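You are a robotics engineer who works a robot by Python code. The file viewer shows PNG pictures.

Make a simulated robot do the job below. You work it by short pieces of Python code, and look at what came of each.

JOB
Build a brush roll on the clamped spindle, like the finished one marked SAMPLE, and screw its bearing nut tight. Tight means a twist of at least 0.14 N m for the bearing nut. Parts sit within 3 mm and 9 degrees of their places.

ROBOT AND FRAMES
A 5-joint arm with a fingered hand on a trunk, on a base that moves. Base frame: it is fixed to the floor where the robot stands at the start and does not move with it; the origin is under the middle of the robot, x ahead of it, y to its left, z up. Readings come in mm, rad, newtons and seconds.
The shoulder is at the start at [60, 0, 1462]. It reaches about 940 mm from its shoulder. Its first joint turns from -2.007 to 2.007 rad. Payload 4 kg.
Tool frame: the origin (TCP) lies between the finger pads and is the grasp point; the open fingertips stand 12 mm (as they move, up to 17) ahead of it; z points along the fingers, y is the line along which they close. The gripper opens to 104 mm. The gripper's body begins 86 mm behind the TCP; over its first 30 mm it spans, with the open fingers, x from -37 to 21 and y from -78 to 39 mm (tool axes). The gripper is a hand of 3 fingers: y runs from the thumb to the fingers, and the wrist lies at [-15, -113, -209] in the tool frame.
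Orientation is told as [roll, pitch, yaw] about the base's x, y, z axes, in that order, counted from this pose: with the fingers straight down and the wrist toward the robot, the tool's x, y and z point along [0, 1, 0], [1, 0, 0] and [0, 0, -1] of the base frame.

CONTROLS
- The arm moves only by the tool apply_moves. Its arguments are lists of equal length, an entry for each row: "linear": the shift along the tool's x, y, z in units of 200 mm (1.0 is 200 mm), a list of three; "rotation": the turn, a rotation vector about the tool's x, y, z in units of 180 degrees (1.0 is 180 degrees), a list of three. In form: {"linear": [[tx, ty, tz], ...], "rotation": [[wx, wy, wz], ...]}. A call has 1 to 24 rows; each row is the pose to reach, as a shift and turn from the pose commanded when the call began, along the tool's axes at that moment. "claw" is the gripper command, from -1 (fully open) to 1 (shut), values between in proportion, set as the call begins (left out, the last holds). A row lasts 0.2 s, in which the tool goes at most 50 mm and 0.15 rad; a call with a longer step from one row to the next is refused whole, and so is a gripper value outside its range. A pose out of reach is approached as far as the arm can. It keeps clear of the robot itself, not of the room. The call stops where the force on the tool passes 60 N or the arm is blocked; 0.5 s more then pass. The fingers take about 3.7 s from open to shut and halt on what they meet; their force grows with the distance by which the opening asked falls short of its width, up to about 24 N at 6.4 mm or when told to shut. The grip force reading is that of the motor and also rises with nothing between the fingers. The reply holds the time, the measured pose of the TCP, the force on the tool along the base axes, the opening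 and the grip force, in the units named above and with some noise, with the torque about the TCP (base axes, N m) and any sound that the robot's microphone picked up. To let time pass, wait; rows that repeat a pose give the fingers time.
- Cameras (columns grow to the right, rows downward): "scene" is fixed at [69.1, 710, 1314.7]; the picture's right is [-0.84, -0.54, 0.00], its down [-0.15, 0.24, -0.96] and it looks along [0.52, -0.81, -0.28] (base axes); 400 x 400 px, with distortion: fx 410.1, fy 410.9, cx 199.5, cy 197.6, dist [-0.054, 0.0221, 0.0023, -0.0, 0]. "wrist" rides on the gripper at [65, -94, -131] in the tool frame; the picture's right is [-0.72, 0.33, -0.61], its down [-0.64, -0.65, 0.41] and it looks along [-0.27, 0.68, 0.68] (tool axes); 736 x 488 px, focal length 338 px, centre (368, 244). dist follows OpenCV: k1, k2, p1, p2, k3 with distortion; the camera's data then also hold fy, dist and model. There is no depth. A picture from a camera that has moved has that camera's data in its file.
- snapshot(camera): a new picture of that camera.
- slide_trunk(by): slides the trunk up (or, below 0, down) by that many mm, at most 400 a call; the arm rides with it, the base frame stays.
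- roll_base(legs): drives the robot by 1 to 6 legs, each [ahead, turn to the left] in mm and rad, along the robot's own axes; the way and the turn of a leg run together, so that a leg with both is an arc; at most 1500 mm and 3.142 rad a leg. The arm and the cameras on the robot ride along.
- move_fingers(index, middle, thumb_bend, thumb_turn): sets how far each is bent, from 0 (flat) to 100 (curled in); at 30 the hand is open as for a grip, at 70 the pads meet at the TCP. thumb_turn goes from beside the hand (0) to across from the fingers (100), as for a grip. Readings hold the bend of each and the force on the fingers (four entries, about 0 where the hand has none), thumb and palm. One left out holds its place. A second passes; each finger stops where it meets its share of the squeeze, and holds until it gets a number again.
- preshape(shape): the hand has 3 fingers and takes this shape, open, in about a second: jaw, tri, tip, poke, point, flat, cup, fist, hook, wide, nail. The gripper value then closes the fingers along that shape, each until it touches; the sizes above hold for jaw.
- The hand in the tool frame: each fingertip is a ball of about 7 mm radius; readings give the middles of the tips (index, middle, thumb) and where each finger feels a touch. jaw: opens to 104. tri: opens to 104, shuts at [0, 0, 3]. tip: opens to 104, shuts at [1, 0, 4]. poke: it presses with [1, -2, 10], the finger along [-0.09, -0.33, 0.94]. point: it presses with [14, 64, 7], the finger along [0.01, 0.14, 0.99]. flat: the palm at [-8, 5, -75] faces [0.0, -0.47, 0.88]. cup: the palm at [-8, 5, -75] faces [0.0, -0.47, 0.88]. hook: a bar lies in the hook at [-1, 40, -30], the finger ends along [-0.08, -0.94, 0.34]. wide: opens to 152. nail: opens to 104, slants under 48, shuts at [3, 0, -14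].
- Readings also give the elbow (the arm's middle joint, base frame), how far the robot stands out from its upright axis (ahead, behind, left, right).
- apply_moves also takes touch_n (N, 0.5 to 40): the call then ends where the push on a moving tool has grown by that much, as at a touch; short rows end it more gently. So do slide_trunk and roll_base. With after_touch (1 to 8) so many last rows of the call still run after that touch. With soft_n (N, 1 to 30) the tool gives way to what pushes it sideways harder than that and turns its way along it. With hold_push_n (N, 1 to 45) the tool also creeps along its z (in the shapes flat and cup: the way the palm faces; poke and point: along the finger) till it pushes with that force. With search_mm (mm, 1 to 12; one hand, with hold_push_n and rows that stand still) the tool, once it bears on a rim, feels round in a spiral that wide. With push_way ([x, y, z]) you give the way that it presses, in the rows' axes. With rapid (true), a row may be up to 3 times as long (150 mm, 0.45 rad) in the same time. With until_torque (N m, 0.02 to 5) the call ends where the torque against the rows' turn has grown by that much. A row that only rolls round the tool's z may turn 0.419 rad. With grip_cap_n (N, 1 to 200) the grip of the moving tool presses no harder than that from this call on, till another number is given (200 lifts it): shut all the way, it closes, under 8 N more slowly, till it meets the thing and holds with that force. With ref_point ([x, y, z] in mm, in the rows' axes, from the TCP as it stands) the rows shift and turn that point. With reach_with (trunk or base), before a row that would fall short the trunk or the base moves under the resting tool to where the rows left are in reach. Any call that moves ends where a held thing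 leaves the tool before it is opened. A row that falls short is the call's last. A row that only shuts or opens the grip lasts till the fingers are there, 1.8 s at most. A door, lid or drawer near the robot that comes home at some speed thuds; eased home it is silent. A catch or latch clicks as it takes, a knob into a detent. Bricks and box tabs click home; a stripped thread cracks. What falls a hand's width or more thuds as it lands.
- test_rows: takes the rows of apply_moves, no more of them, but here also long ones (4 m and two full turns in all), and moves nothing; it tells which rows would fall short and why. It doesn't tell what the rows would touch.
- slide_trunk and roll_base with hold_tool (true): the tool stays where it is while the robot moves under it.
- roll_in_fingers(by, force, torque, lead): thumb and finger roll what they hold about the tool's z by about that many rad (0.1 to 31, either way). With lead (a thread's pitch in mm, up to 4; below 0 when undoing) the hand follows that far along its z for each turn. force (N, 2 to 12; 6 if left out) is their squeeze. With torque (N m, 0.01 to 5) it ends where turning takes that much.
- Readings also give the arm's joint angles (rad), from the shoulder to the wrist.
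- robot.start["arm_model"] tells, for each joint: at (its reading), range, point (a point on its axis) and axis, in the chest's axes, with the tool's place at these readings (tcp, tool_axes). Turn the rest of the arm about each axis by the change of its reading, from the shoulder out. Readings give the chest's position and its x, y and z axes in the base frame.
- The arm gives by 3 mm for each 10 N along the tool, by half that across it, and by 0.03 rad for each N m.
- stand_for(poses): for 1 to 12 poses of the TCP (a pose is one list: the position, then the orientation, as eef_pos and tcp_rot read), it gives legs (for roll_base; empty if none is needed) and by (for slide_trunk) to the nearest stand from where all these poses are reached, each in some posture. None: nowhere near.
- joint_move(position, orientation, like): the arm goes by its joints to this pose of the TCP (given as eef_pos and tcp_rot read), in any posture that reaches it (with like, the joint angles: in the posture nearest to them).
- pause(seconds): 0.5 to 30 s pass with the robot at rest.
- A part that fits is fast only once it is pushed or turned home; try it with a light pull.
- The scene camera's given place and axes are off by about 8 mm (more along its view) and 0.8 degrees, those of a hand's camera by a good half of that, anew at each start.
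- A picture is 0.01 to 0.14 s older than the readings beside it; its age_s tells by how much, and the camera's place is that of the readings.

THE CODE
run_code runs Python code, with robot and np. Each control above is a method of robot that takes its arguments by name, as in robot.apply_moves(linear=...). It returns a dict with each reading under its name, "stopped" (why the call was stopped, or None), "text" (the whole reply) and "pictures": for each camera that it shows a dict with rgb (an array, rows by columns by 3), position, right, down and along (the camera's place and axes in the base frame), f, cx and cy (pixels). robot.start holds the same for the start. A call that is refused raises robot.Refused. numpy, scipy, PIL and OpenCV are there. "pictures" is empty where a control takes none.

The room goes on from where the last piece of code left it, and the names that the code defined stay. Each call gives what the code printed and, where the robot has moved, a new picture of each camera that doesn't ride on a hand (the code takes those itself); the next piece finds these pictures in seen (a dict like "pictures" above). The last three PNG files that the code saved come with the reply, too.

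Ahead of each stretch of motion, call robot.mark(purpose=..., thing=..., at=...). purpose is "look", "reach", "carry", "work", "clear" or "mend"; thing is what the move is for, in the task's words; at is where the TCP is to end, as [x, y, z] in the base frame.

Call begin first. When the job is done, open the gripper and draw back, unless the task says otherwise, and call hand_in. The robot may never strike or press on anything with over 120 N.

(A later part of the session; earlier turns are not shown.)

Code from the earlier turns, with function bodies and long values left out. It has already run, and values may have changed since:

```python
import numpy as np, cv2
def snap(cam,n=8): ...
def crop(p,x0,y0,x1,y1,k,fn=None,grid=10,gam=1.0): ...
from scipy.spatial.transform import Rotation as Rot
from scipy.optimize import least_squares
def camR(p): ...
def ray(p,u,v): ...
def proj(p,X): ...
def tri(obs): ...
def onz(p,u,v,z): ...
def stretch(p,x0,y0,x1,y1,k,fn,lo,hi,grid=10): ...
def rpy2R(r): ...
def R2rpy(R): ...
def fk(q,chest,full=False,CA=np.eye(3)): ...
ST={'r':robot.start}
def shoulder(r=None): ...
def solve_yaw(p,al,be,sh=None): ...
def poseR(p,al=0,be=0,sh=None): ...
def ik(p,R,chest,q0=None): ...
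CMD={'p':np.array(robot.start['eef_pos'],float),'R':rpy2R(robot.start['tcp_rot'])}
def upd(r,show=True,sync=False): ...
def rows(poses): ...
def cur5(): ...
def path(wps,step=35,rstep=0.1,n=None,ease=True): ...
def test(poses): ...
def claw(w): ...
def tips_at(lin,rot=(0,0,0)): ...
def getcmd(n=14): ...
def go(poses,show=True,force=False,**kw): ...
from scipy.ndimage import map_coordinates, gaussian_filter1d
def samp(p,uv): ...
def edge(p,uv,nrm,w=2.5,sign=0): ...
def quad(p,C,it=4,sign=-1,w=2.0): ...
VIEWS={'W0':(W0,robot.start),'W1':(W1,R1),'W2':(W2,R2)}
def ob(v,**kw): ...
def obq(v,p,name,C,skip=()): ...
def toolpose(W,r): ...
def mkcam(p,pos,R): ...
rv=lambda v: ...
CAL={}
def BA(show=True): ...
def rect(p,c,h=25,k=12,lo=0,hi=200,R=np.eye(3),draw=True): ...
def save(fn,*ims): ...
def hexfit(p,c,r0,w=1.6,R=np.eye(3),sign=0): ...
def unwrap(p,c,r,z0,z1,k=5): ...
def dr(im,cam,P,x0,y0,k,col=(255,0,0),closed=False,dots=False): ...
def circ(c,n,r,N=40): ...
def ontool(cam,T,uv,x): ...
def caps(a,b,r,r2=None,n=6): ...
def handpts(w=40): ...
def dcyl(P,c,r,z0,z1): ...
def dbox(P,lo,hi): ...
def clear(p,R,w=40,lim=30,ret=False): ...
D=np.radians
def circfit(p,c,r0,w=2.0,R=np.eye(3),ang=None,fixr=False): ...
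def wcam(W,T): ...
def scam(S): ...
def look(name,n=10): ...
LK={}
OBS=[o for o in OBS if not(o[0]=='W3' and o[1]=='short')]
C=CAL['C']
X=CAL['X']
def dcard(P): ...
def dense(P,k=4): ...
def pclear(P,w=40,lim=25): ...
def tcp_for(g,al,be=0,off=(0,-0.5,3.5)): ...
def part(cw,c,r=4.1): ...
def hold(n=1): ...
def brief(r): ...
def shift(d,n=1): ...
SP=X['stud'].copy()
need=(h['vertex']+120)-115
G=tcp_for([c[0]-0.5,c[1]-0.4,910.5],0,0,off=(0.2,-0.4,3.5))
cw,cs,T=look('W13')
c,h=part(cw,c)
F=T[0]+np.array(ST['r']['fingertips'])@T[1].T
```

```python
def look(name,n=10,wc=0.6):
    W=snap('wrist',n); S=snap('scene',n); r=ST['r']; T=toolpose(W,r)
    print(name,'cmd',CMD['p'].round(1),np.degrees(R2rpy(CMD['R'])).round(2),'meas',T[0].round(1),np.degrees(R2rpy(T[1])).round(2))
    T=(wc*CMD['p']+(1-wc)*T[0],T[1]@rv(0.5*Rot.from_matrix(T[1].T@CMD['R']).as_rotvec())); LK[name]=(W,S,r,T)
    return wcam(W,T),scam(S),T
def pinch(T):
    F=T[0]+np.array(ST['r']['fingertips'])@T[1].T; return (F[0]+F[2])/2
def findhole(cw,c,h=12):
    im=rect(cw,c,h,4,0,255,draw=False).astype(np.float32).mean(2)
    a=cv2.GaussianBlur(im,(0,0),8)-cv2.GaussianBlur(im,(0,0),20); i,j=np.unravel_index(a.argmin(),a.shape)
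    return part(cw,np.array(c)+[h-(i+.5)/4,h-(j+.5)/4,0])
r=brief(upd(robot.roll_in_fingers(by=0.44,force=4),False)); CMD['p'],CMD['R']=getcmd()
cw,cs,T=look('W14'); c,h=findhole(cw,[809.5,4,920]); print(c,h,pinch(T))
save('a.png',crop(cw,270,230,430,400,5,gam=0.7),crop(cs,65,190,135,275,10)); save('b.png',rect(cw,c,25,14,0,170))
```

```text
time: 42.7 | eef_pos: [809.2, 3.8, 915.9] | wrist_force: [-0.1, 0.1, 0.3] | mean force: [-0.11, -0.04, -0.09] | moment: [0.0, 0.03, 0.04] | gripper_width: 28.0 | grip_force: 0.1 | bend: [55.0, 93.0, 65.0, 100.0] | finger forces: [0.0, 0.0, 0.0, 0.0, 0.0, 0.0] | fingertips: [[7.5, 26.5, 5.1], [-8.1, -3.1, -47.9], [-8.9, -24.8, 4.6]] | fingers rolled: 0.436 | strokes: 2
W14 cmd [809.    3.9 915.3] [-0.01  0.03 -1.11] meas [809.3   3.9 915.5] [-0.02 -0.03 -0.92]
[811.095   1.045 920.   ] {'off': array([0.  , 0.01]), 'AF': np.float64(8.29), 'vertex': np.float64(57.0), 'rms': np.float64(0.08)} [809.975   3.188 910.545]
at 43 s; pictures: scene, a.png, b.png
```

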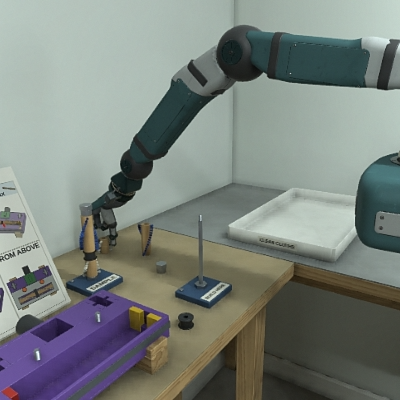

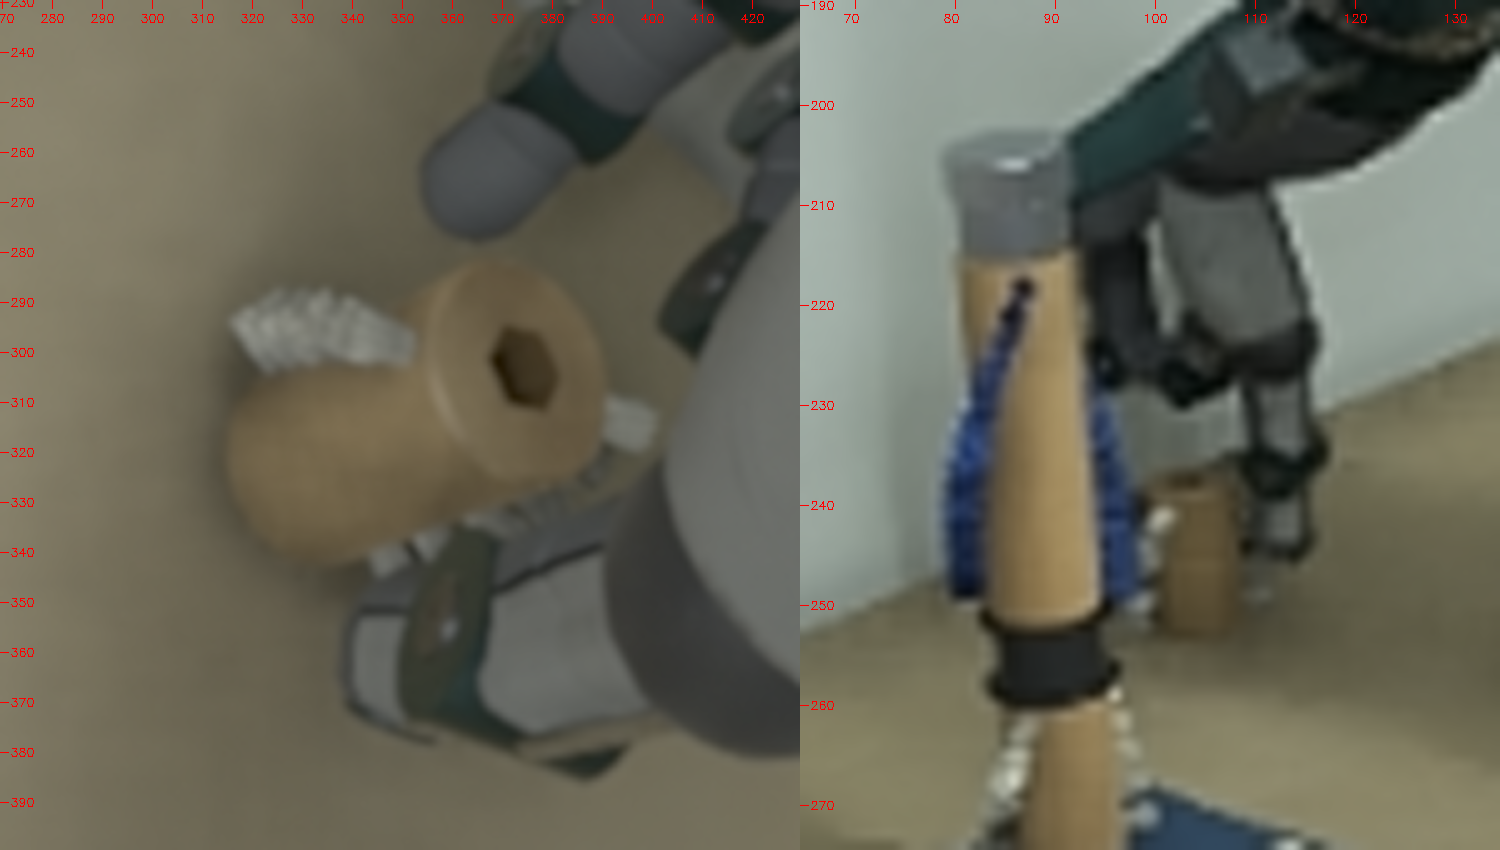

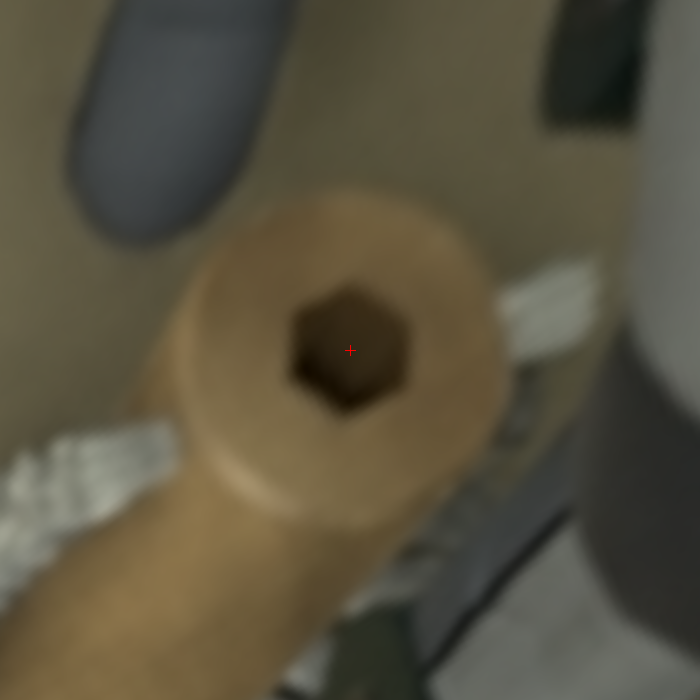

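```python
def cyl_pts(cam,top,ax,r,L,e=0.7):
    # outline points and outward normals (3D) of a cylinder hanging from its top centre; ax points up
    v=cam['position']-top; vh=v-ax*(v@ax); d=np.linalg.norm(vh); u=vh/d; w=np.cross(ax,u); a0=np.arccos(r/d); P=[];N=[]
    for s in(1,-1):
        n=u*np.cos(a0)+s*w*np.sin(a0)
        for t in np.linspace(2,L-2,int(L/2)): P.append(top-ax*t+r*n); N.append(ax)
    for a in np.linspace(-a0*.9,a0*.9,20):
        n=u*np.cos(a)+w*np.sin(a); P.append(top-ax*(L-e)+(r-.1)*n); N.append(np.cross(ax,n))
        P.append(top-ax*e-(r-.1)*n); N.append(np.cross(ax,n))
    return np.array(P),np.array(N)
def woodness(I): return (I[...,0]-I[...,1])/(I.sum(-1)+1)*3
def cylfit(cams,top,L,r=12,ax=(0,0,1),hole=None,wood=True,wts=(1,1),it=4):
    x=np.r_[top,ax[0]/ax[2],ax[1]/ax[2]]; A=lambda x:np.r_[x[3:5],1]/np.linalg.norm(np.r_[x[3:5],1])
    for k in range(it):
        M=[]
        for cam in cams:
            P,Tn=cyl_pts(cam,x[:3],A(x),r,L); uv=proj(cam,P); t=proj(cam,P+0.1*Tn)-uv; n=np.c_[t[:,1],-t[:,0]]; n/=np.linalg.norm(n,axis=1)[:,None]
            n*=np.sign(((uv-proj(cam,x[:3]-A(x)*L/2))*n).sum(1))[:,None]
            w=(4.5 if k==0 else 2.5)*(0.6 if 'dist' in cam else 1); tt,g=edge(cam,uv,n,w); E=uv+tt[:,None]*n
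            ok=(g>2.5)&(np.abs(tt)<w-.3)
            if wood:
                Ii,Io=samp(cam,E-2*n),samp(cam,E+2.5*n); ok&=(woodness(Ii)>0.15)&(woodness(Io)<woodness(Ii)-0.04)
            M.append((E,n,ok))
        def f(x):
            res=[wt*(((proj(cam,cyl_pts(cam,x[:3],A(x),r,L)[0])-E)*n).sum(1))[ok] for cam,(E,n,ok),wt in zip(cams,M,wts)]
            if hole is not None: res.append(np.tile(proj(cams[0],x[:3])-hole,12))
            return np.concatenate(res)
        s=least_squares(f,x,loss='cauchy',f_scale=0.4,x_scale=[1,1,1,.02,.02]); x=s.x
    sd=np.sqrt(np.diag(np.linalg.pinv(s.jac.T@s.jac)))*0.5
    return dict(top=x[:3],ax=A(x),bot=x[:3]-A(x)*L,tilt=np.degrees(x[3:5]),sd=np.r_[sd[:3],np.degrees(sd[3:])],n=[int(m[2].sum()) for m in M],med=np.median(np.abs(s.fun)),M=M,L=L,r=r)
def showfit(cams,F,fn='a.png',extra=None,hw=(80,40)):
    print({k:v for k,v in F.items() if k not in('M','L','r','ax')}); ims=[]
    for cam,(E,n,ok),h in zip(cams,F['M'],hw):
        u,v=proj(cam,(F['top']+F['bot'])/2).round().astype(int); k=400//h; v=min(v,cam['rgb'].shape[0]-h)
        im=crop(cam,u-h,v-h,u+h,v+h,k,gam=0.75,grid=20 if h>50 else 10); dr(im,cam,cyl_pts(cam,F['top'],F['ax'],F['r'],F['L'])[0][ok],u-h,v-h,k,dots=True)
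        if extra is not None: dr(im,cam,extra,u-h,v-h,k,(0,255,255),dots=True)
        ims.append(im)
    save(fn,*ims)
F=cylfit([cw,cs],c,40,hole=proj(cw,c)); showfit([cw,cs],F,'b.png')
ctr=F['top']
assert np.linalg.norm(ctr-c)<3
G=tcp_for(ctr-[0,0,9],24,0,off=(0.1,-0.4,3.5)); robot.mark(purpose='reach',thing='short brush section',at=G[:3].round().tolist())
P=path([G],rstep=0.11); print(pclear(P,46))
brief(go(hold(1)+P,show=False,claw=claw(44)))
cw,cs,T=look('W15'); c,h=findhole(cw,ctr); print(c,h,pinch(T))
F=cylfit([cw,cs],c,40,hole=proj(cw,c)); showfit([cw,cs],F)
```

```text
{'top': array([810.665,   1.351, 920.57 ]), 'bot': array([810.467,   1.455, 880.57 ]), 'tilt': array([ 0.283, -0.149]), 'sd': array([0.523, 0.386, 0.643, 0.419, 0.329]), 'n': [62, 25], 'med': np.float64(0.20811463215656018)}
{'index/table': 23.2, 'thumb/table': 23.5}
time: 45.0 | eef_pos: [810.2, 0.1, 912.9] | wrist_force: [0.4, -0.5, 0.6] | moment: [0.02, 0.01, 0.01] | gripper_width: 43.5 | grip_force: 0.1 | bend: [53.0, 93.0, 54.0, 100.0] | finger forces: [0.0, 0.0, 0.0, 0.1, 0.0, 0.0] | fingertips: [[-0.6, 29.0, 4.6], [-8.1, -3.1, -47.9], [0.5, -30.1, 3.2]]
W15 cmd [810.2  -0.2 914.7] [ 24.     0.   -31.11] meas [810.7   0.8 913.7] [ 24.01  -0.07 -30.9 ]
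[810.17    1.226 920.57 ] {'off': array([-0.  ,  0.01]), 'AF': np.float64(8.24), 'vertex': np.float64(55.0), 'rms': np.float64(0.08)} [810.745   1.825 910.733]
{'top': array([811.629,   0.247, 918.009]), 'bot': array([811.869,   1.153, 878.02 ]), 'tilt': array([-0.344, -1.298]), 'sd': array([0.465, 0.327, 0.797, 0.762, 0.33 ]), 'n': [40, 14], 'med': np.float64(0.13104469924058024)}
at 45 s; pictures: scene, b.png, a.png
```

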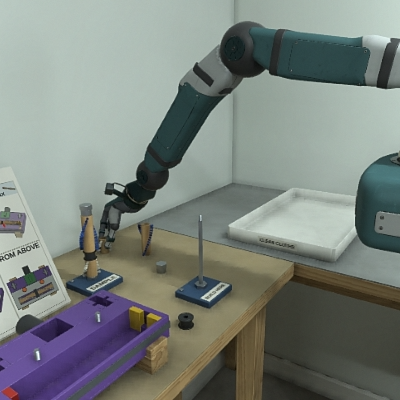

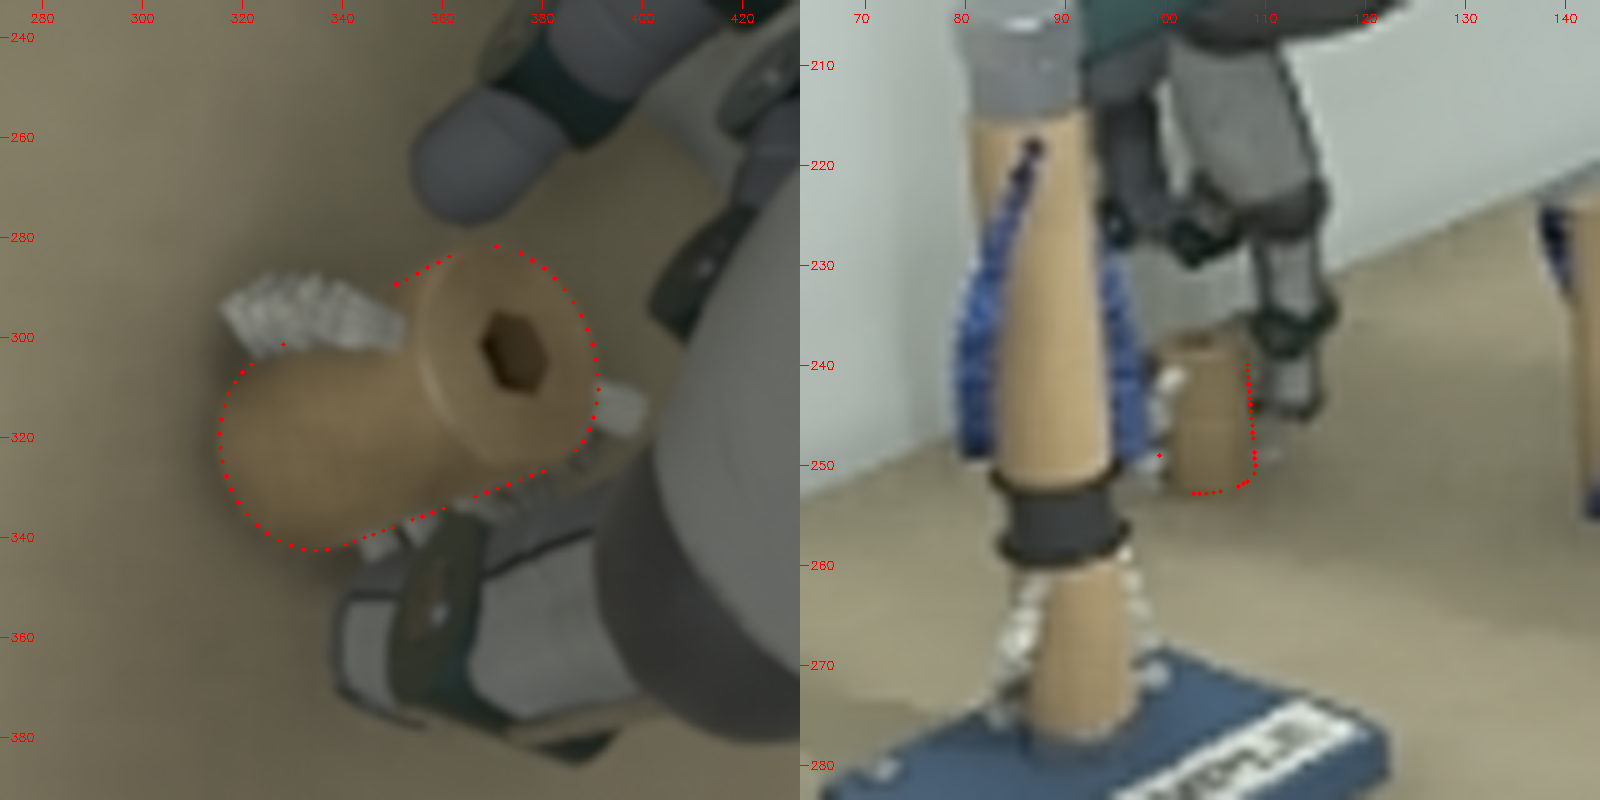

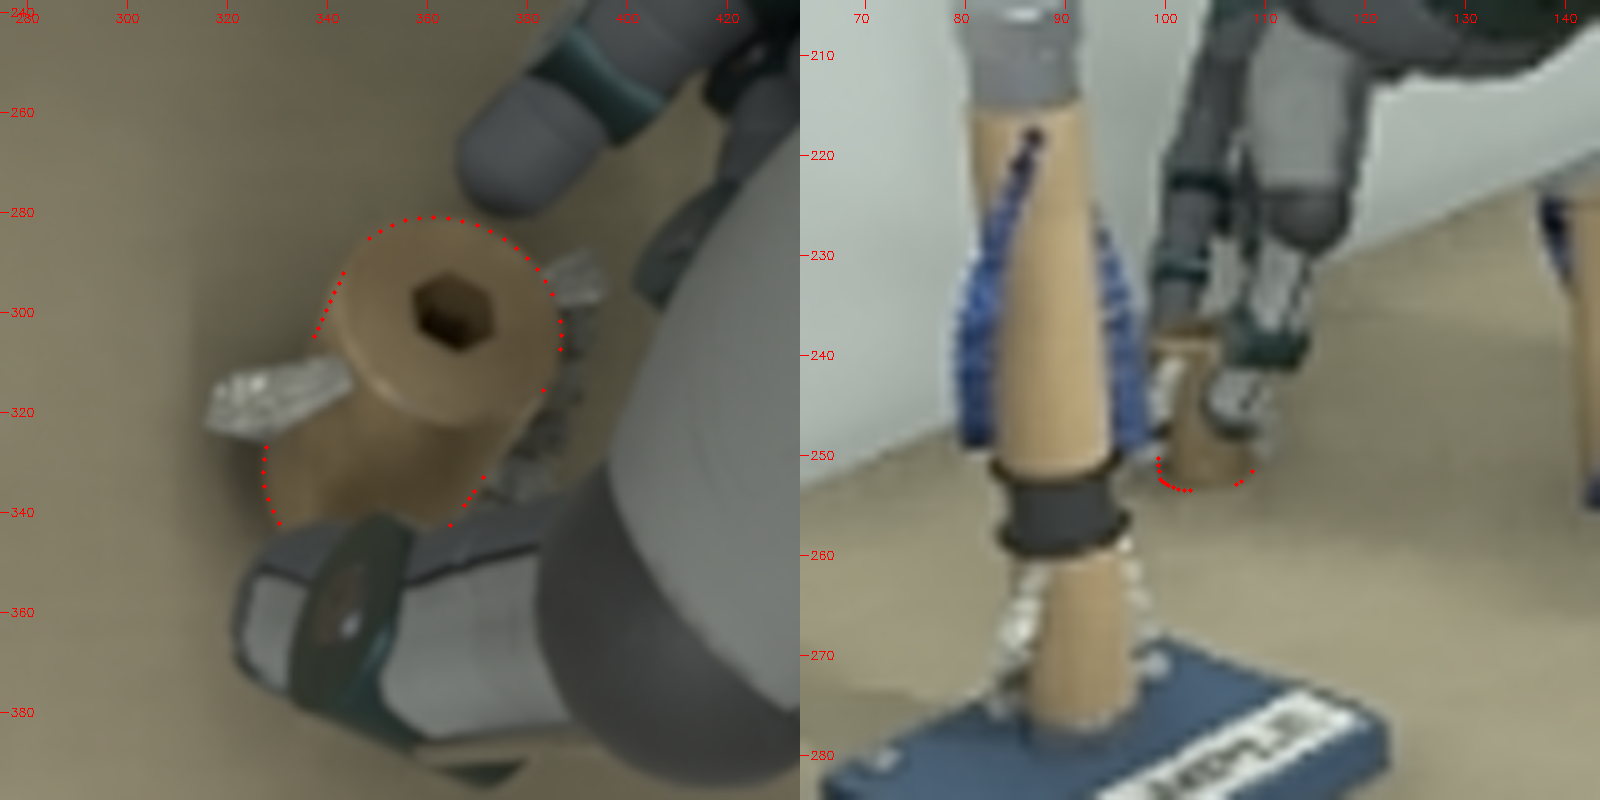

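```python
r=brief(go(hold(5),show=False,claw=1,grip_cap_n=8))
cw,cs,T=look('W16'); c,h=findhole(cw,ctr); print(c,h,pinch(T)); HOLE0=proj(cw,c); print(HOLE0)
inT=T[1].T@(c-T[0]); print('top in tool',inT)
assert min(r['finger forces'][0],r['finger forces'][4])>3
Hh=tcp_for([SP[0],SP[1],SP[2]+40+7],24,0,off=inT); robot.mark(purpose='carry',thing='short brush section',at=[round(Hh[0]),round(Hh[1]),935])
brief(upd(robot.slide_trunk(by=160),False)); CMD['p'],CMD['R']=getcmd()
P=path([[600,30,1102,D(24),0],Hh],step=32); print(pclear(P,32)); brief(go(P,show=False))
cw,cs,T=look('W17'); c,h=findhole(cw,T[0]+T[1]@inT); print(c,h,pinch(T),proj(cw,c))
F=cylfit([cw,cs],c,40,hole=proj(cw,c)); showfit([cw,cs],F,extra=[SP,SP-[0,0,11],SP-[0,0,40]])
im=crop(cw,0,0,736,488,2,None,grid=50); dr(im,cw,[X[k] for k in('boltL','boltR','nut','long','sampnut','L0','L1','L2','L3','collar','stud')],0,0,2,dots=True); save('b.png',im)
```

```text
time: 46.7 | eef_pos: [810.3, 0.1, 912.9] | wrist_force: [0.2, -0.4, 0.7] | mean force: [0.1, 0.04, 0.09] | moment: [0.01, -0.01, 0.01] | gripper_width: 28.6 | grip_force: 8.2 | bend: [58.0, 98.0, 59.0, 100.0] | finger forces: [7.1, 0.0, 0.0, 0.1, 6.9, 0.0] | fingertips: [[0.6, 22.0, 4.4], [-8.9, -2.3, -55.5], [-0.3, -23.6, 2.5]] | touch: [[-0.7, 16.7, 3.8], -, [0.6, -17.3, 4.4]]
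W16 cmd [810.2  -0.2 914.7] [ 24.     0.   -31.11] meas [810.5   0.8 913.2] [ 24.    -0.04 -30.9 ]
[810.78    1.256 920.57 ] {'off': array([-0.01, -0.  ]), 'AF': np.float64(8.18), 'vertex': np.float64(54.3), 'rms': np.float64(0.09)} [810.446   1.972 911.022]
[365.097 298.455]
top in tool [ 3.63  -0.141 -5.452]
time: 49.3 | eef_pos: [811.7, 1.3, 1072.0] | wrist_force: [0.1, 0.8, -1.2] | moment: [0.04, -0.01, 0.0] | gripper_width: 28.6 | grip_force: 8.0 | bend: [58.0, 100.0, 59.0, 100.0] | finger forces: [6.9, 0.1, 0.1, 0.0, 6.9, 0.0] | fingertips: [[0.6, 22.0, 4.4], [-8.3, -2.2, -59.4], [-0.3, -23.6, 2.5]] | touch: [[-1.4, 16.9, 4.3], -, [1.2, -17.1, 4.1]]
{}
time: 52.1 | eef_pos: [486.9, 44.9, 1092.8] | wrist_force: [-0.1, -0.1, -0.3] | moment: [-0.01, 0.0, 0.0] | gripper_width: 28.6 | grip_force: 8.2 | bend: [58.0, 100.0, 59.0, 100.0] | finger forces: [7.0, 0.0, 0.1, 0.1, 7.0, 0.0] | fingertips: [[0.6, 22.0, 4.4], [-8.3, -2.2, -59.4], [-0.3, -23.6, 2.5]] | touch: [[-1.3, 17.0, 4.1], -, [1.0, -17.1, 3.7]]
W17 cmd [ 486.6   46.  1091.1] [ 24.     0.   -26.37] meas [ 487.3   44.9 1091.5] [ 24.17  -0.22 -26.62]
[ 487.226   46.585 1097.743] {'off': array([-0.01, -0.02]), 'AF': np.float64(8.17), 'vertex': np.float64(58.4), 'rms': np.float64(0.08)} [ 486.861   47.304 1088.194] [365.146 298.465]
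{'top': array([ 486.263,   47.175, 1099.392]), 'bot': array([ 484.533,   46.652, 1059.432]), 'tilt': array([2.481, 0.75 ]), 'sd': array([0.567, 0.326, 0.922, 0.803, 0.407]), 'n': [36, 5], 'med': np.float64(0.07428928628609141)}
at 52 s; pictures: scene, a.png, b.png
```

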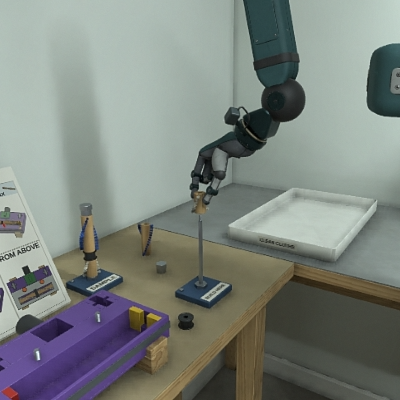

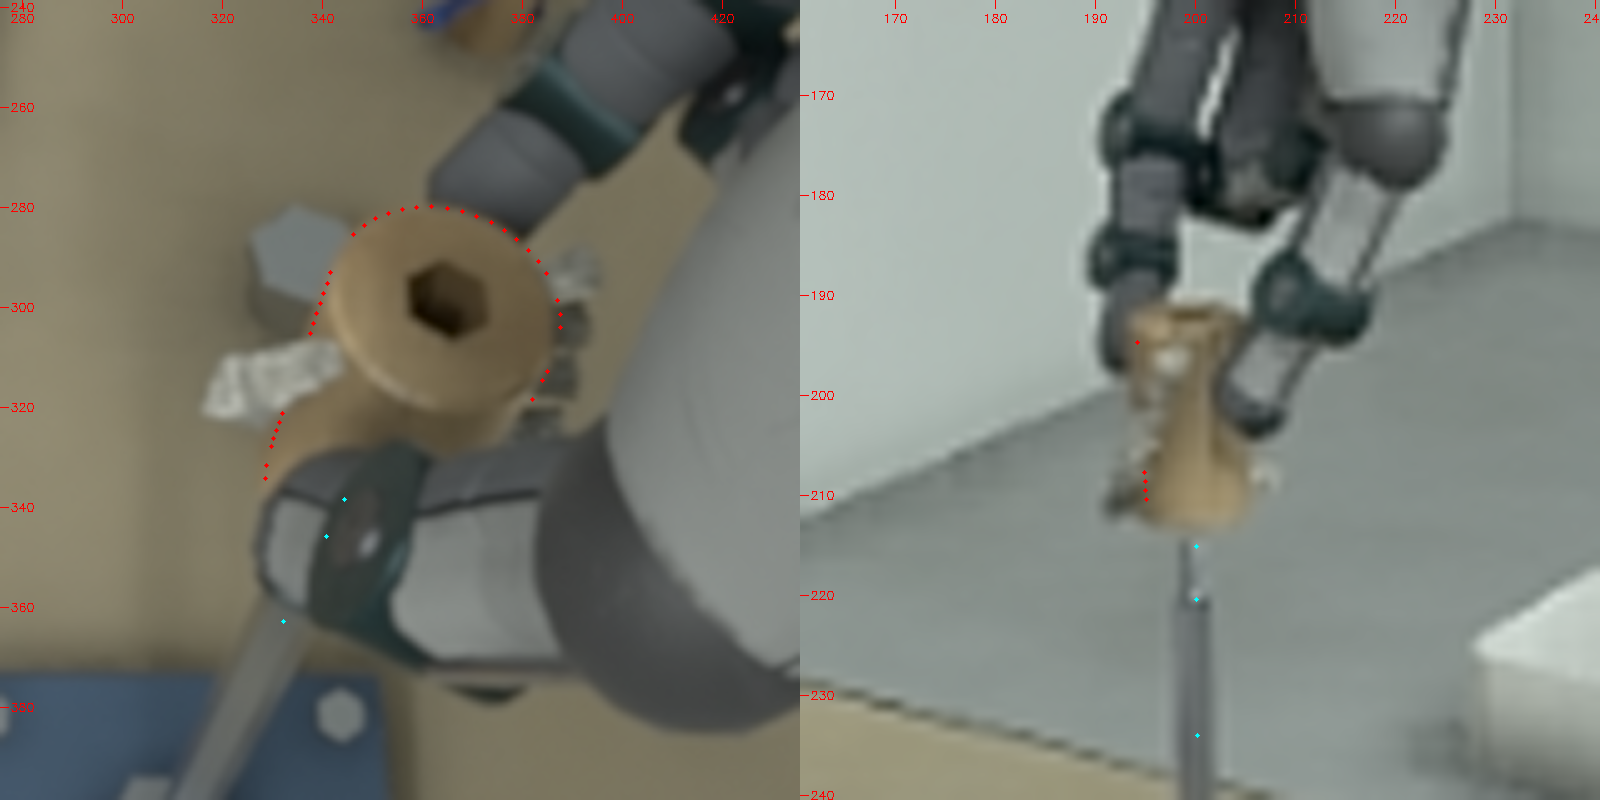

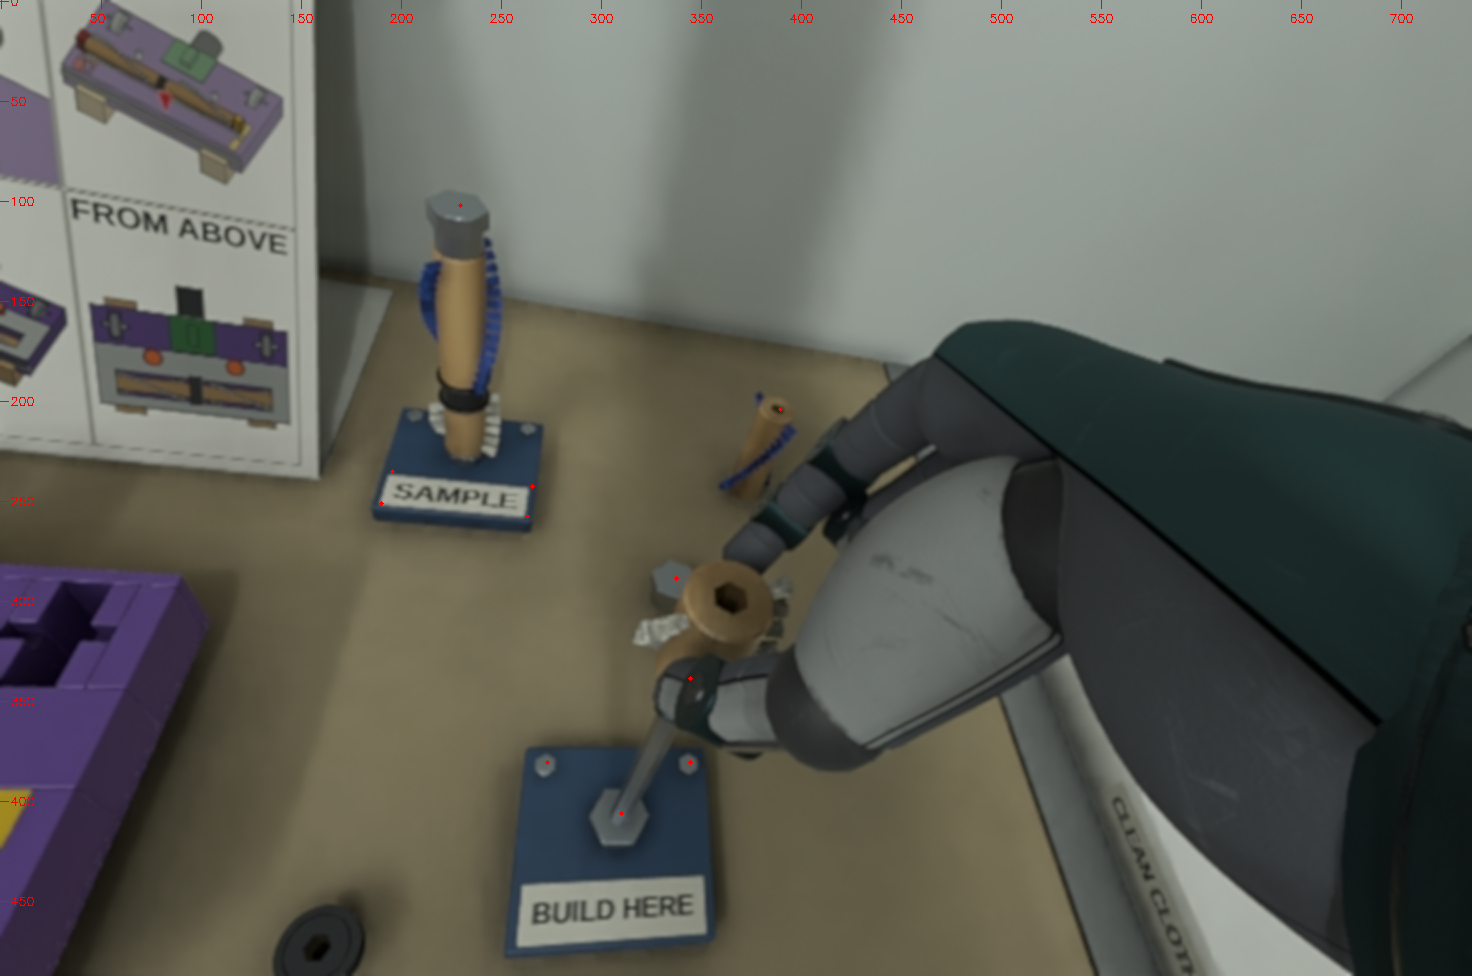

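```python
def auto_obs(name,cw):
    W,S,r,T=LK[name]; VIEWS[name]=(W,r)
    for L in 'BL':
        C0=proj(cw,np.array([X[L+str(i)] for i in range(4)]))
        if C0[:,1].max()<484 and C0.min()>3: obq(name,W,L,C0)
auto_obs('W17',cw)
for k,r0 in (('boltL',4.3),('boltR',4.3),('collar',12),('pulley',4.1),('long',4.1)):
    cc,hh=part(cw,X[k],r0); print(k,cc,hh); ob('W17',**{k:proj(cw,cc)})
def shaft(cam,zs,r=4.0,c=None,w=1.6):
    c=SP if c is None else c; v=cam['position']-c; v[2]=0; v/=np.linalg.norm(v); wv=np.cross([0,0,1],v); out=[]
    for z in zs:
        t=np.arange(-r-w-2,r+w+2,0.05); I=np.mean([samp(cam,proj(cam,np.r_[c[:2],z+dz]+t[:,None]*wv)) for dz in(-2,-1,0,1,2)],0)
        g=np.linalg.norm(gaussian_filter1d(I,10,axis=0,order=1,mode='nearest'),axis=1)
        e=[t[(g*(np.abs(t-s*r)<w)).argmax()] for s in(-1,1)]; out.append([z,np.mean(e),e[1]-e[0]])
    return wv,np.array(out)
wv,o=shaft(C['S'],[940,960,980,1000,1015,1030],w=2.5); print(wv,o.T)
OBS=[q for q in OBS if not(q[0]=='S' and q[1]=='stud')]; ob('S',stud=proj(C['S'],X['stud']+wv*o[-3:,1].mean()))
BA(); C=CAL['C'];X=CAL['X']; SP=X['stud'].copy()
for v,zs in (('S',[940,960,980,1000,1015,1030]),('W0',[940,980,1010,1030]),('W1',[940,980,1010,1030]),('W2',[930,950,970]),('W17',[940,955,970,990,1005])):
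    wv,o=shaft(C[v],zs,w=2.); print(v,wv,o[:,1],o[:,2])
```

```text
W17 B [[-0.8, 2.4], [-1.0, 2.6], [-0.6, 1.6], [-0.3, 1.6]]
W17 L [[-1.8, 1.5], [-1.0, 1.0], [-0.9, 1.1], [-1.4, 1.2]]
boltL [511.608  82.342 895.685] {'off': array([-0.12,  0.04]), 'AF': np.float64(9.01), 'vertex': np.float64(57.8), 'rms': np.float64(0.21)}
boltR [509.789  12.081 895.639] {'off': array([-0.02,  0.01]), 'AF': np.float64(9.07), 'vertex': np.float64(58.0), 'rms': np.float64(0.18)}
collar [485.475  47.936 900.764] {'off': array([-0.18,  0.08]), 'AF': np.float64(23.91), 'vertex': np.float64(26.6), 'rms': np.float64(0.41)}
pulley [445.623 163.184 897.558] {'off': array([-0.13,  0.06]), 'AF': np.float64(8.07), 'vertex': np.float64(28.6), 'rms': np.float64(0.1)}
long [710.139 -47.391 960.057] {'off': array([-0.15,  0.26]), 'AF': np.float64(6.94), 'vertex': np.float64(15.0), 'rms': np.float64(0.33)}
[-0.847 -0.531  0.   ] [[ 940.     960.     980.    1000.    1015.    1030.   ]
 [   0.225    0.275    0.4      0.425   -0.325   -1.125]
 [   8.15     8.15     8.1      7.95     6.55     7.95 ]]
cost 40.65211560274875 136
[  1.887  -2.813  -2.658  -7.58    1.371   3.905   7.819 -11.566   2.503  -3.315   8.674  10.483] 
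 [0.676 0.717 0.782 1.242 1.327 1.327 1.937 2.643 2.385 2.865 2.869 1.401]
[[-0.001  0.025 -1.006  0.256 -0.007  0.125]
 [-0.694  0.148  0.393  0.19   0.376  0.038]
 [ 0.532 -0.133  0.098 -0.416 -0.445  0.192]
 [-0.605  0.198  0.008 -0.321  0.331  0.05 ]
 [ 0.288 -0.071  0.593  0.167 -0.155  0.195]
 [ 0.35  -0.113 -0.26   0.076 -0.041 -0.583]]
B0 [463.7  88.4 893.6] [0.8 0.7 0.7] []
B1 [441.   89.2 893.6] [0.8 0.7 0.7] []
B2 [438.3   8.3 893.6] [0.8 0.7 0.7] []
B3 [461.1   7.6 893.6] [0.8 0.7 0.7] []
L0 [687.6 181.8 893.6] [0.8 0.7 0.7] [('W0', [-0.5, 0.1])]
L1 [663.9 182.7 893.6] [0.8 0.7 0.7] [('W0', [0.6, -0.1])]
L2 [661.4 101.5 893.5] [0.8 0.7 0.7] []
L3 [685.  100.7 893.6] [0.8 0.7 0.7] []
boltL [513.1  81.5 895.9] [0.8 0.7 0.8] []
boltR [510.9  11.4 895.7] [0.8 0.7 0.8] []
cardfoot [879.3 215.1 883.8] [1.1 0.8 1.3] []
cardtop [ 837.4  216.2 1145.6] [1.  0.8 0.8] []
collar [486.8  47.1 901. ] [0.7 0.6 0.8] []
long [711.5 -49.2 960.1] [1.3 0.9 1. ] []
nut [616.8  13.2 900.6] [0.9 0.7 0.9] []
pulley [447.5 162.5 897.8] [0.8 0.7 0.8] []
sampnut [ 709.7  140.4 1062.1] [1.  0.7 0.8] []
sbL [735.9 175.  896.2] [0.8 0.7 0.9] [('S', [-0.7, 0.1])]
short [843.6 117.1 919.1] [0.9 0.7 0.9] []
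stud [ 486.8   47.1 1050.5] [0.7 0.6 0.7] []
W1 W1 0 [-0.087 -0.912]
S W1 0 [0.306 0.734]
S W1 2 [-0.402 -1.156]
S W2 0 [0.029 0.567]
S W2 2 [-0.505  0.117]
S W3 0 [0.624 0.571]
S W3 2 [-0.16  -0.902]
W3 W3 0 [-0.006  1.202]
S [-0.846 -0.533  0.   ] [ 0.25   0.325  0.45   0.525 -0.25  -1.05 ] [8.1  8.15 8.1  7.95 6.6  7.9 ]
W0 [-0.14 -0.99  0.  ] [ 0.125 -0.05   0.275  0.175] [8.65 8.4  7.95 8.15]
W1 [-0.151 -0.989  0.   ] [-0.   0.4  0.6  0.4] [8.3 8.4 7.9 8.2]
W2 [-0.71  -0.704  0.   ] [0.55  0.75  0.825] [5.1  5.5  5.65]
W17 [-0.491 -0.871  0.   ] [ 0.85   1.    -0.15   1.075  0.125] [7.6  7.5  5.2  7.55 9.35]
at 52 s; pictures: none, as the robot has not moved
```

```python
def side(cam,z0,z1,h=22,kx=16,kz=4,lo=20,hi=180,marks=(-12,-4,0,4,12)):
    v=cam['position']-SP; v[2]=0; v/=np.linalg.norm(v); wv=np.cross([0,0,1],v)
    t=(np.arange(2*h*kx)+.5)/kx-h; z=z1-(np.arange(int((z1-z0)*kz))+.5)/kz; Tt,Z=np.meshgrid(t,z)
    P=np.stack([SP[0]+Tt*wv[0],SP[1]+Tt*wv[1],Z],-1); uv=proj(cam,P.reshape(-1,3)).reshape(*Z.shape,2).astype(np.float32)
    im=cv2.remap(cam['rgb'].astype(np.float32),uv[...,0],uv[...,1],cv2.INTER_CUBIC); im=np.ascontiguousarray(np.clip((im-lo)/(hi-lo)*255,0,255).astype(np.uint8))
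    for m in marks: im[::6,int((m+h)*kx)]=(255,0,0); im[1::6,int((m+h)*kx)]=(255,0,0)
    for zz in range(int(z0)//10*10+10,int(z1),10): cv2.putText(im,str(zz),(2,int((z1-zz)*kz)+4),0,0.4,(255,0,0))
    return im
cw=C['W17']; cs=scam(LK['W17'][1]); T=CAL['T']['W17']
c,h=findhole(cw,T[0]+T[1]@inT); print(c-SP,h)
save('a.png',side(cw,890,1120),side(cs,890,1120))
```

```text
[ 1.185 -1.24  47.219] {'off': array([-0.01, -0.01]), 'AF': np.float64(8.17), 'vertex': np.float64(58.4), 'rms': np.float64(0.08)}
at 52 s; pictures: a.png
```

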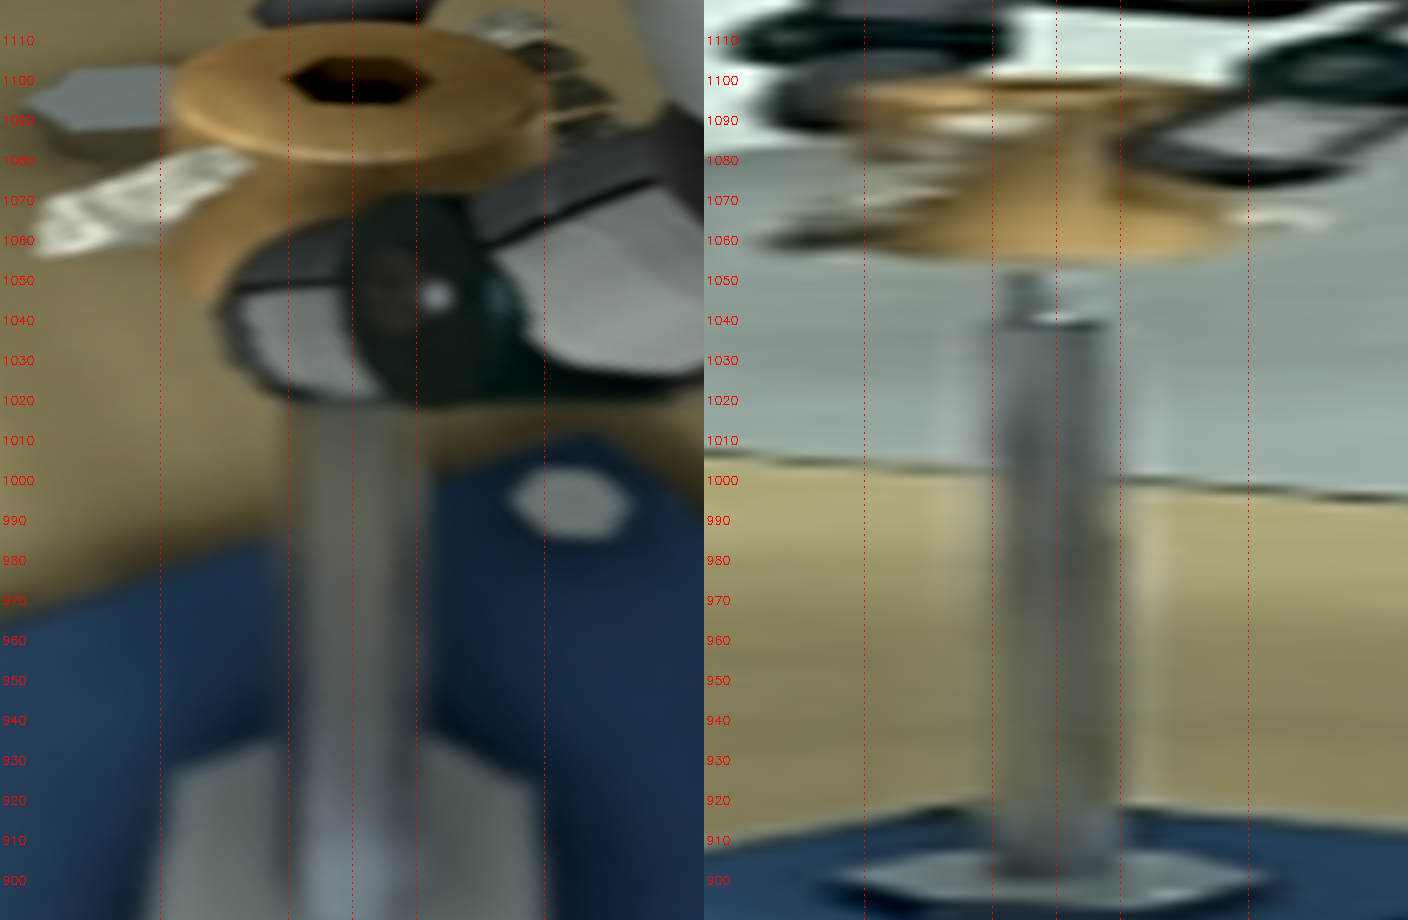

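```python
def down(dzs,dxy=(0,0)): return [(CMD['p']+[dxy[0],dxy[1],-d],CMD['R'].copy()) for d in dzs]
r=brief(go(down([3,6,9,12,15,17,19,21,23,26,29,32],(-0.1,0.1)),show=False,touch_n=3))
cw,cs,T=look('W18'); c,h=findhole(cw,T[0]+T[1]@inT,6); print(c-SP,h,proj(cw,c))
save('a.png',side(cw,960,1110,kx=12,kz=6,h=28),side(cs,960,1110,kx=12,kz=6,h=28))
```

```text
time: 54.9 | eef_pos: [486.5, 46.4, 1059.4] | wrist_force: [-0.6, -0.8, 0.5] | moment: [-0.01, -0.01, -0.01] | gripper_width: 28.4 | grip_force: 7.6 | bend: [58.0, 100.0, 59.0, 100.0] | finger forces: [7.2, 0.0, 0.1, 0.0, 7.2, 0.1] | fingertips: [[0.6, 22.0, 4.4], [-8.3, -2.2, -59.4], [1.7, -23.1, 3.3]] | touch: [[-0.9, 17.2, 3.8], -, [0.8, -17.4, 3.9]]
W18 cmd [ 486.1   45.7 1059.1] [ 23.99  -0.01 -26.34] meas [ 486.8   45.9 1058.5] [ 24.17  -0.12 -26.59]
[-0.002  0.14  14.811] {'off': array([ 0., -0.]), 'AF': np.float64(8.15), 'vertex': np.float64(57.9), 'rms': np.float64(0.08)} [364.419 298.41 ]
at 55 s; pictures: scene, a.png
```

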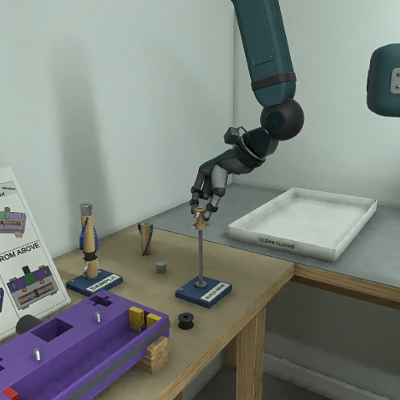

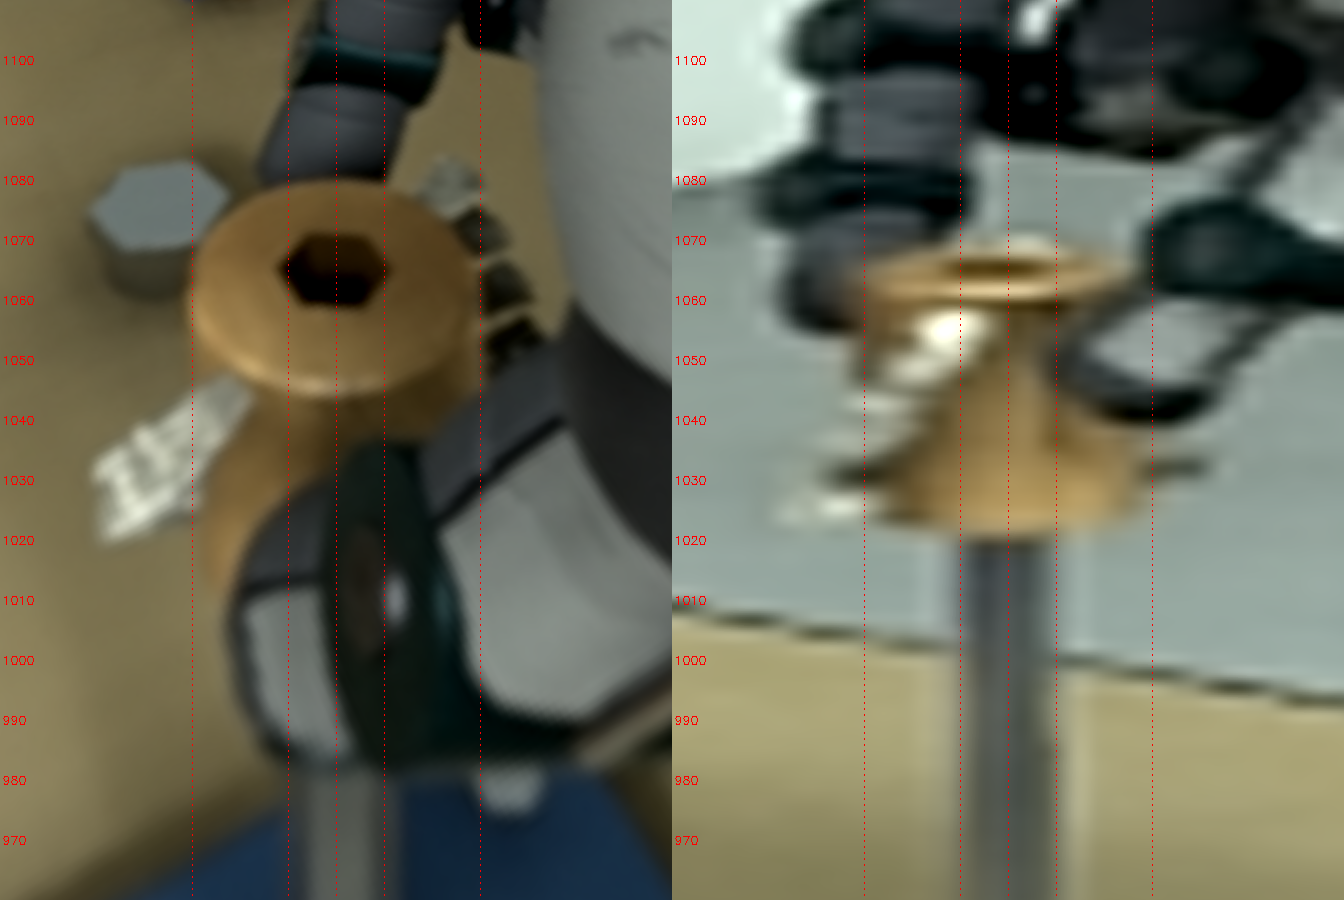

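```python
P=down(list(np.linspace(8,120,15))+[123,125,127]); print(pclear(P,29))
r=brief(go(P,show=False,touch_n=4))
cw,cs,T=look('W19'); print(T[0]+T[1]@inT)
save('a.png',side(cw,880,1060,kx=8,kz=5,h=42),side(cs,880,1060,kx=8,kz=5,h=42))
```

```text
{'index/spindle': 11.1, 'thumb/spindle': 10.6, 'middle/spindle': 12.6, 'palm/spindle': 12.0}
time: 61.1 | eef_pos: [485.4, 46.0, 933.8] | wrist_force: [-0.2, -0.4, 1.8] | moment: [0.0, -0.05, 0.0] | gripper_width: 29.6 | grip_force: 7.6 | bend: [58.0, 100.0, 59.0, 100.0] | finger forces: [7.3, 0.0, 0.0, 0.0, 6.9, 0.1] | fingertips: [[0.6, 22.0, 4.4], [-8.3, -2.2, -59.4], [1.7, -23.1, 3.3]] | touch: [[-0.3, 17.5, 4.4], -, [2.3, -16.9, 2.9]] | stopped in row 18: the force on the tool changed by as much as was asked; the commanded pose now lies on the row's line, as far along as the tool got
W19 cmd [486.2  45.7 934.4] [ 23.98  -0.02 -26.34] meas [486.   45.7 933.6] [ 24.16  -0.14 -26.58]
[486.469  46.74  940.562]
at 61 s; pictures: scene, a.png
```

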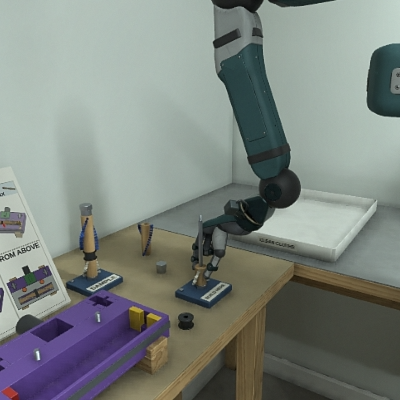

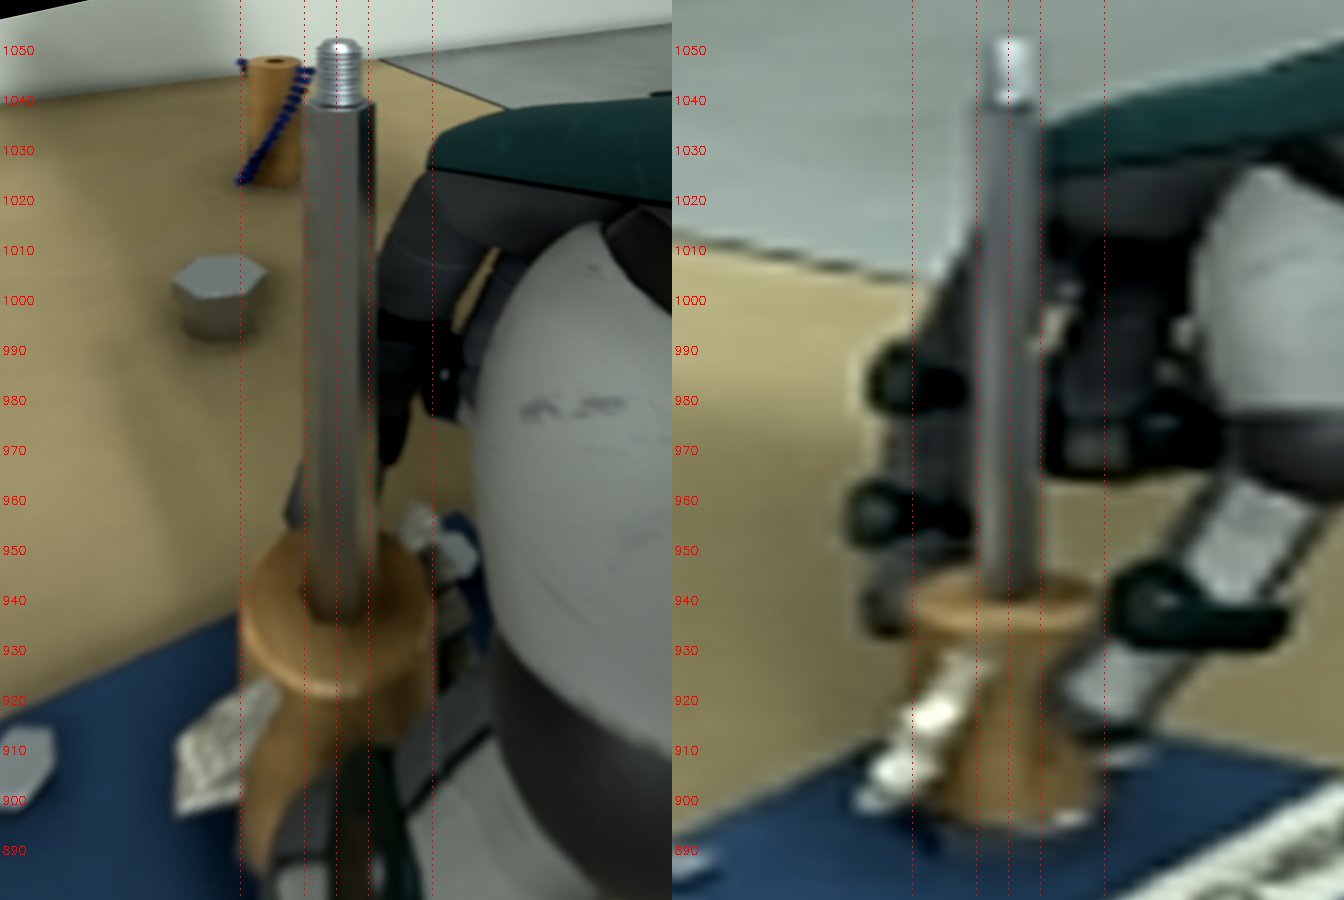

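```python
crop(cw,330,0,620,200,5,'b.png',grid=20)
c5=cur5(); PU=X['pulley'].copy()
G=tcp_for(PU-[0,0,7.5],0,0,off=(0.1,-0.4,3.5))
robot.mark(purpose='clear',thing='short brush section',at=[486,46,1065])
P=path([[c5[0],c5[1],1030,D(24),0],[483,60,1072,D(21),0],[460,125,1055,D(8),0],[G[0]+1,G[1]-4,980,0,0],G+[0,0,28,0,0]],step=28); o=pclear(P,44); print(len(P),o); assert min(o.values())>7
k=[i for i,(p,R) in enumerate(P) if p[2]>1060][0]+1
test(hold(2)+P)
brief(go(hold(2)+P[:k],show=False,claw=claw(44)))
robot.mark(purpose='reach',thing='pulley',at=G[:3].round().tolist())
brief(go(P[k:],show=False))
cw,cs,T=look('W20'); c,h=findhole(cw,PU,8); print(c,h,pinch(T))
crop(cw,0,0,736,488,2,'a.png',grid=50)
```

```text
16 {'index/spindle': 15.3, 'middle/spindle': 12.0, 'thumb/spindle': 18.1, 'palm/spindle': 12.0}
every row is in reach
fingertips at the last pose, as now bent (base frame): [[468.0, 171.0, 918.0], [449.0, 155.0, 981.0], [426.0, 155.0, 919.0]]
time: 63.8 | eef_pos: [483.6, 57.7, 1069.8] | wrist_force: [0.3, -0.7, 0.4] | moment: [-0.01, -0.02, -0.01] | gripper_width: 43.8 | grip_force: 0.1 | bend: [53.0, 93.0, 53.0, 100.0] | finger forces: [0.0, 0.1, 0.0, 0.0, 0.1, 0.1] | fingertips: [[-0.3, 29.4, 3.5], [-8.9, -3.1, -46.9], [0.4, -29.6, 3.3]]
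Traceback (most recent call last):
  File "code40", line 11, in <module>
    brief(go(P[k:],show=False))
          ~~^^^^^^^^^^^^^^^^^^
  File "code8", line 18, in go
    r=robot.apply_moves(linear=L,rotation=Ro,**kw)
Refused: row 3 steps farther than a row can; nothing moved
at 64 s; pictures: scene, b.png
```

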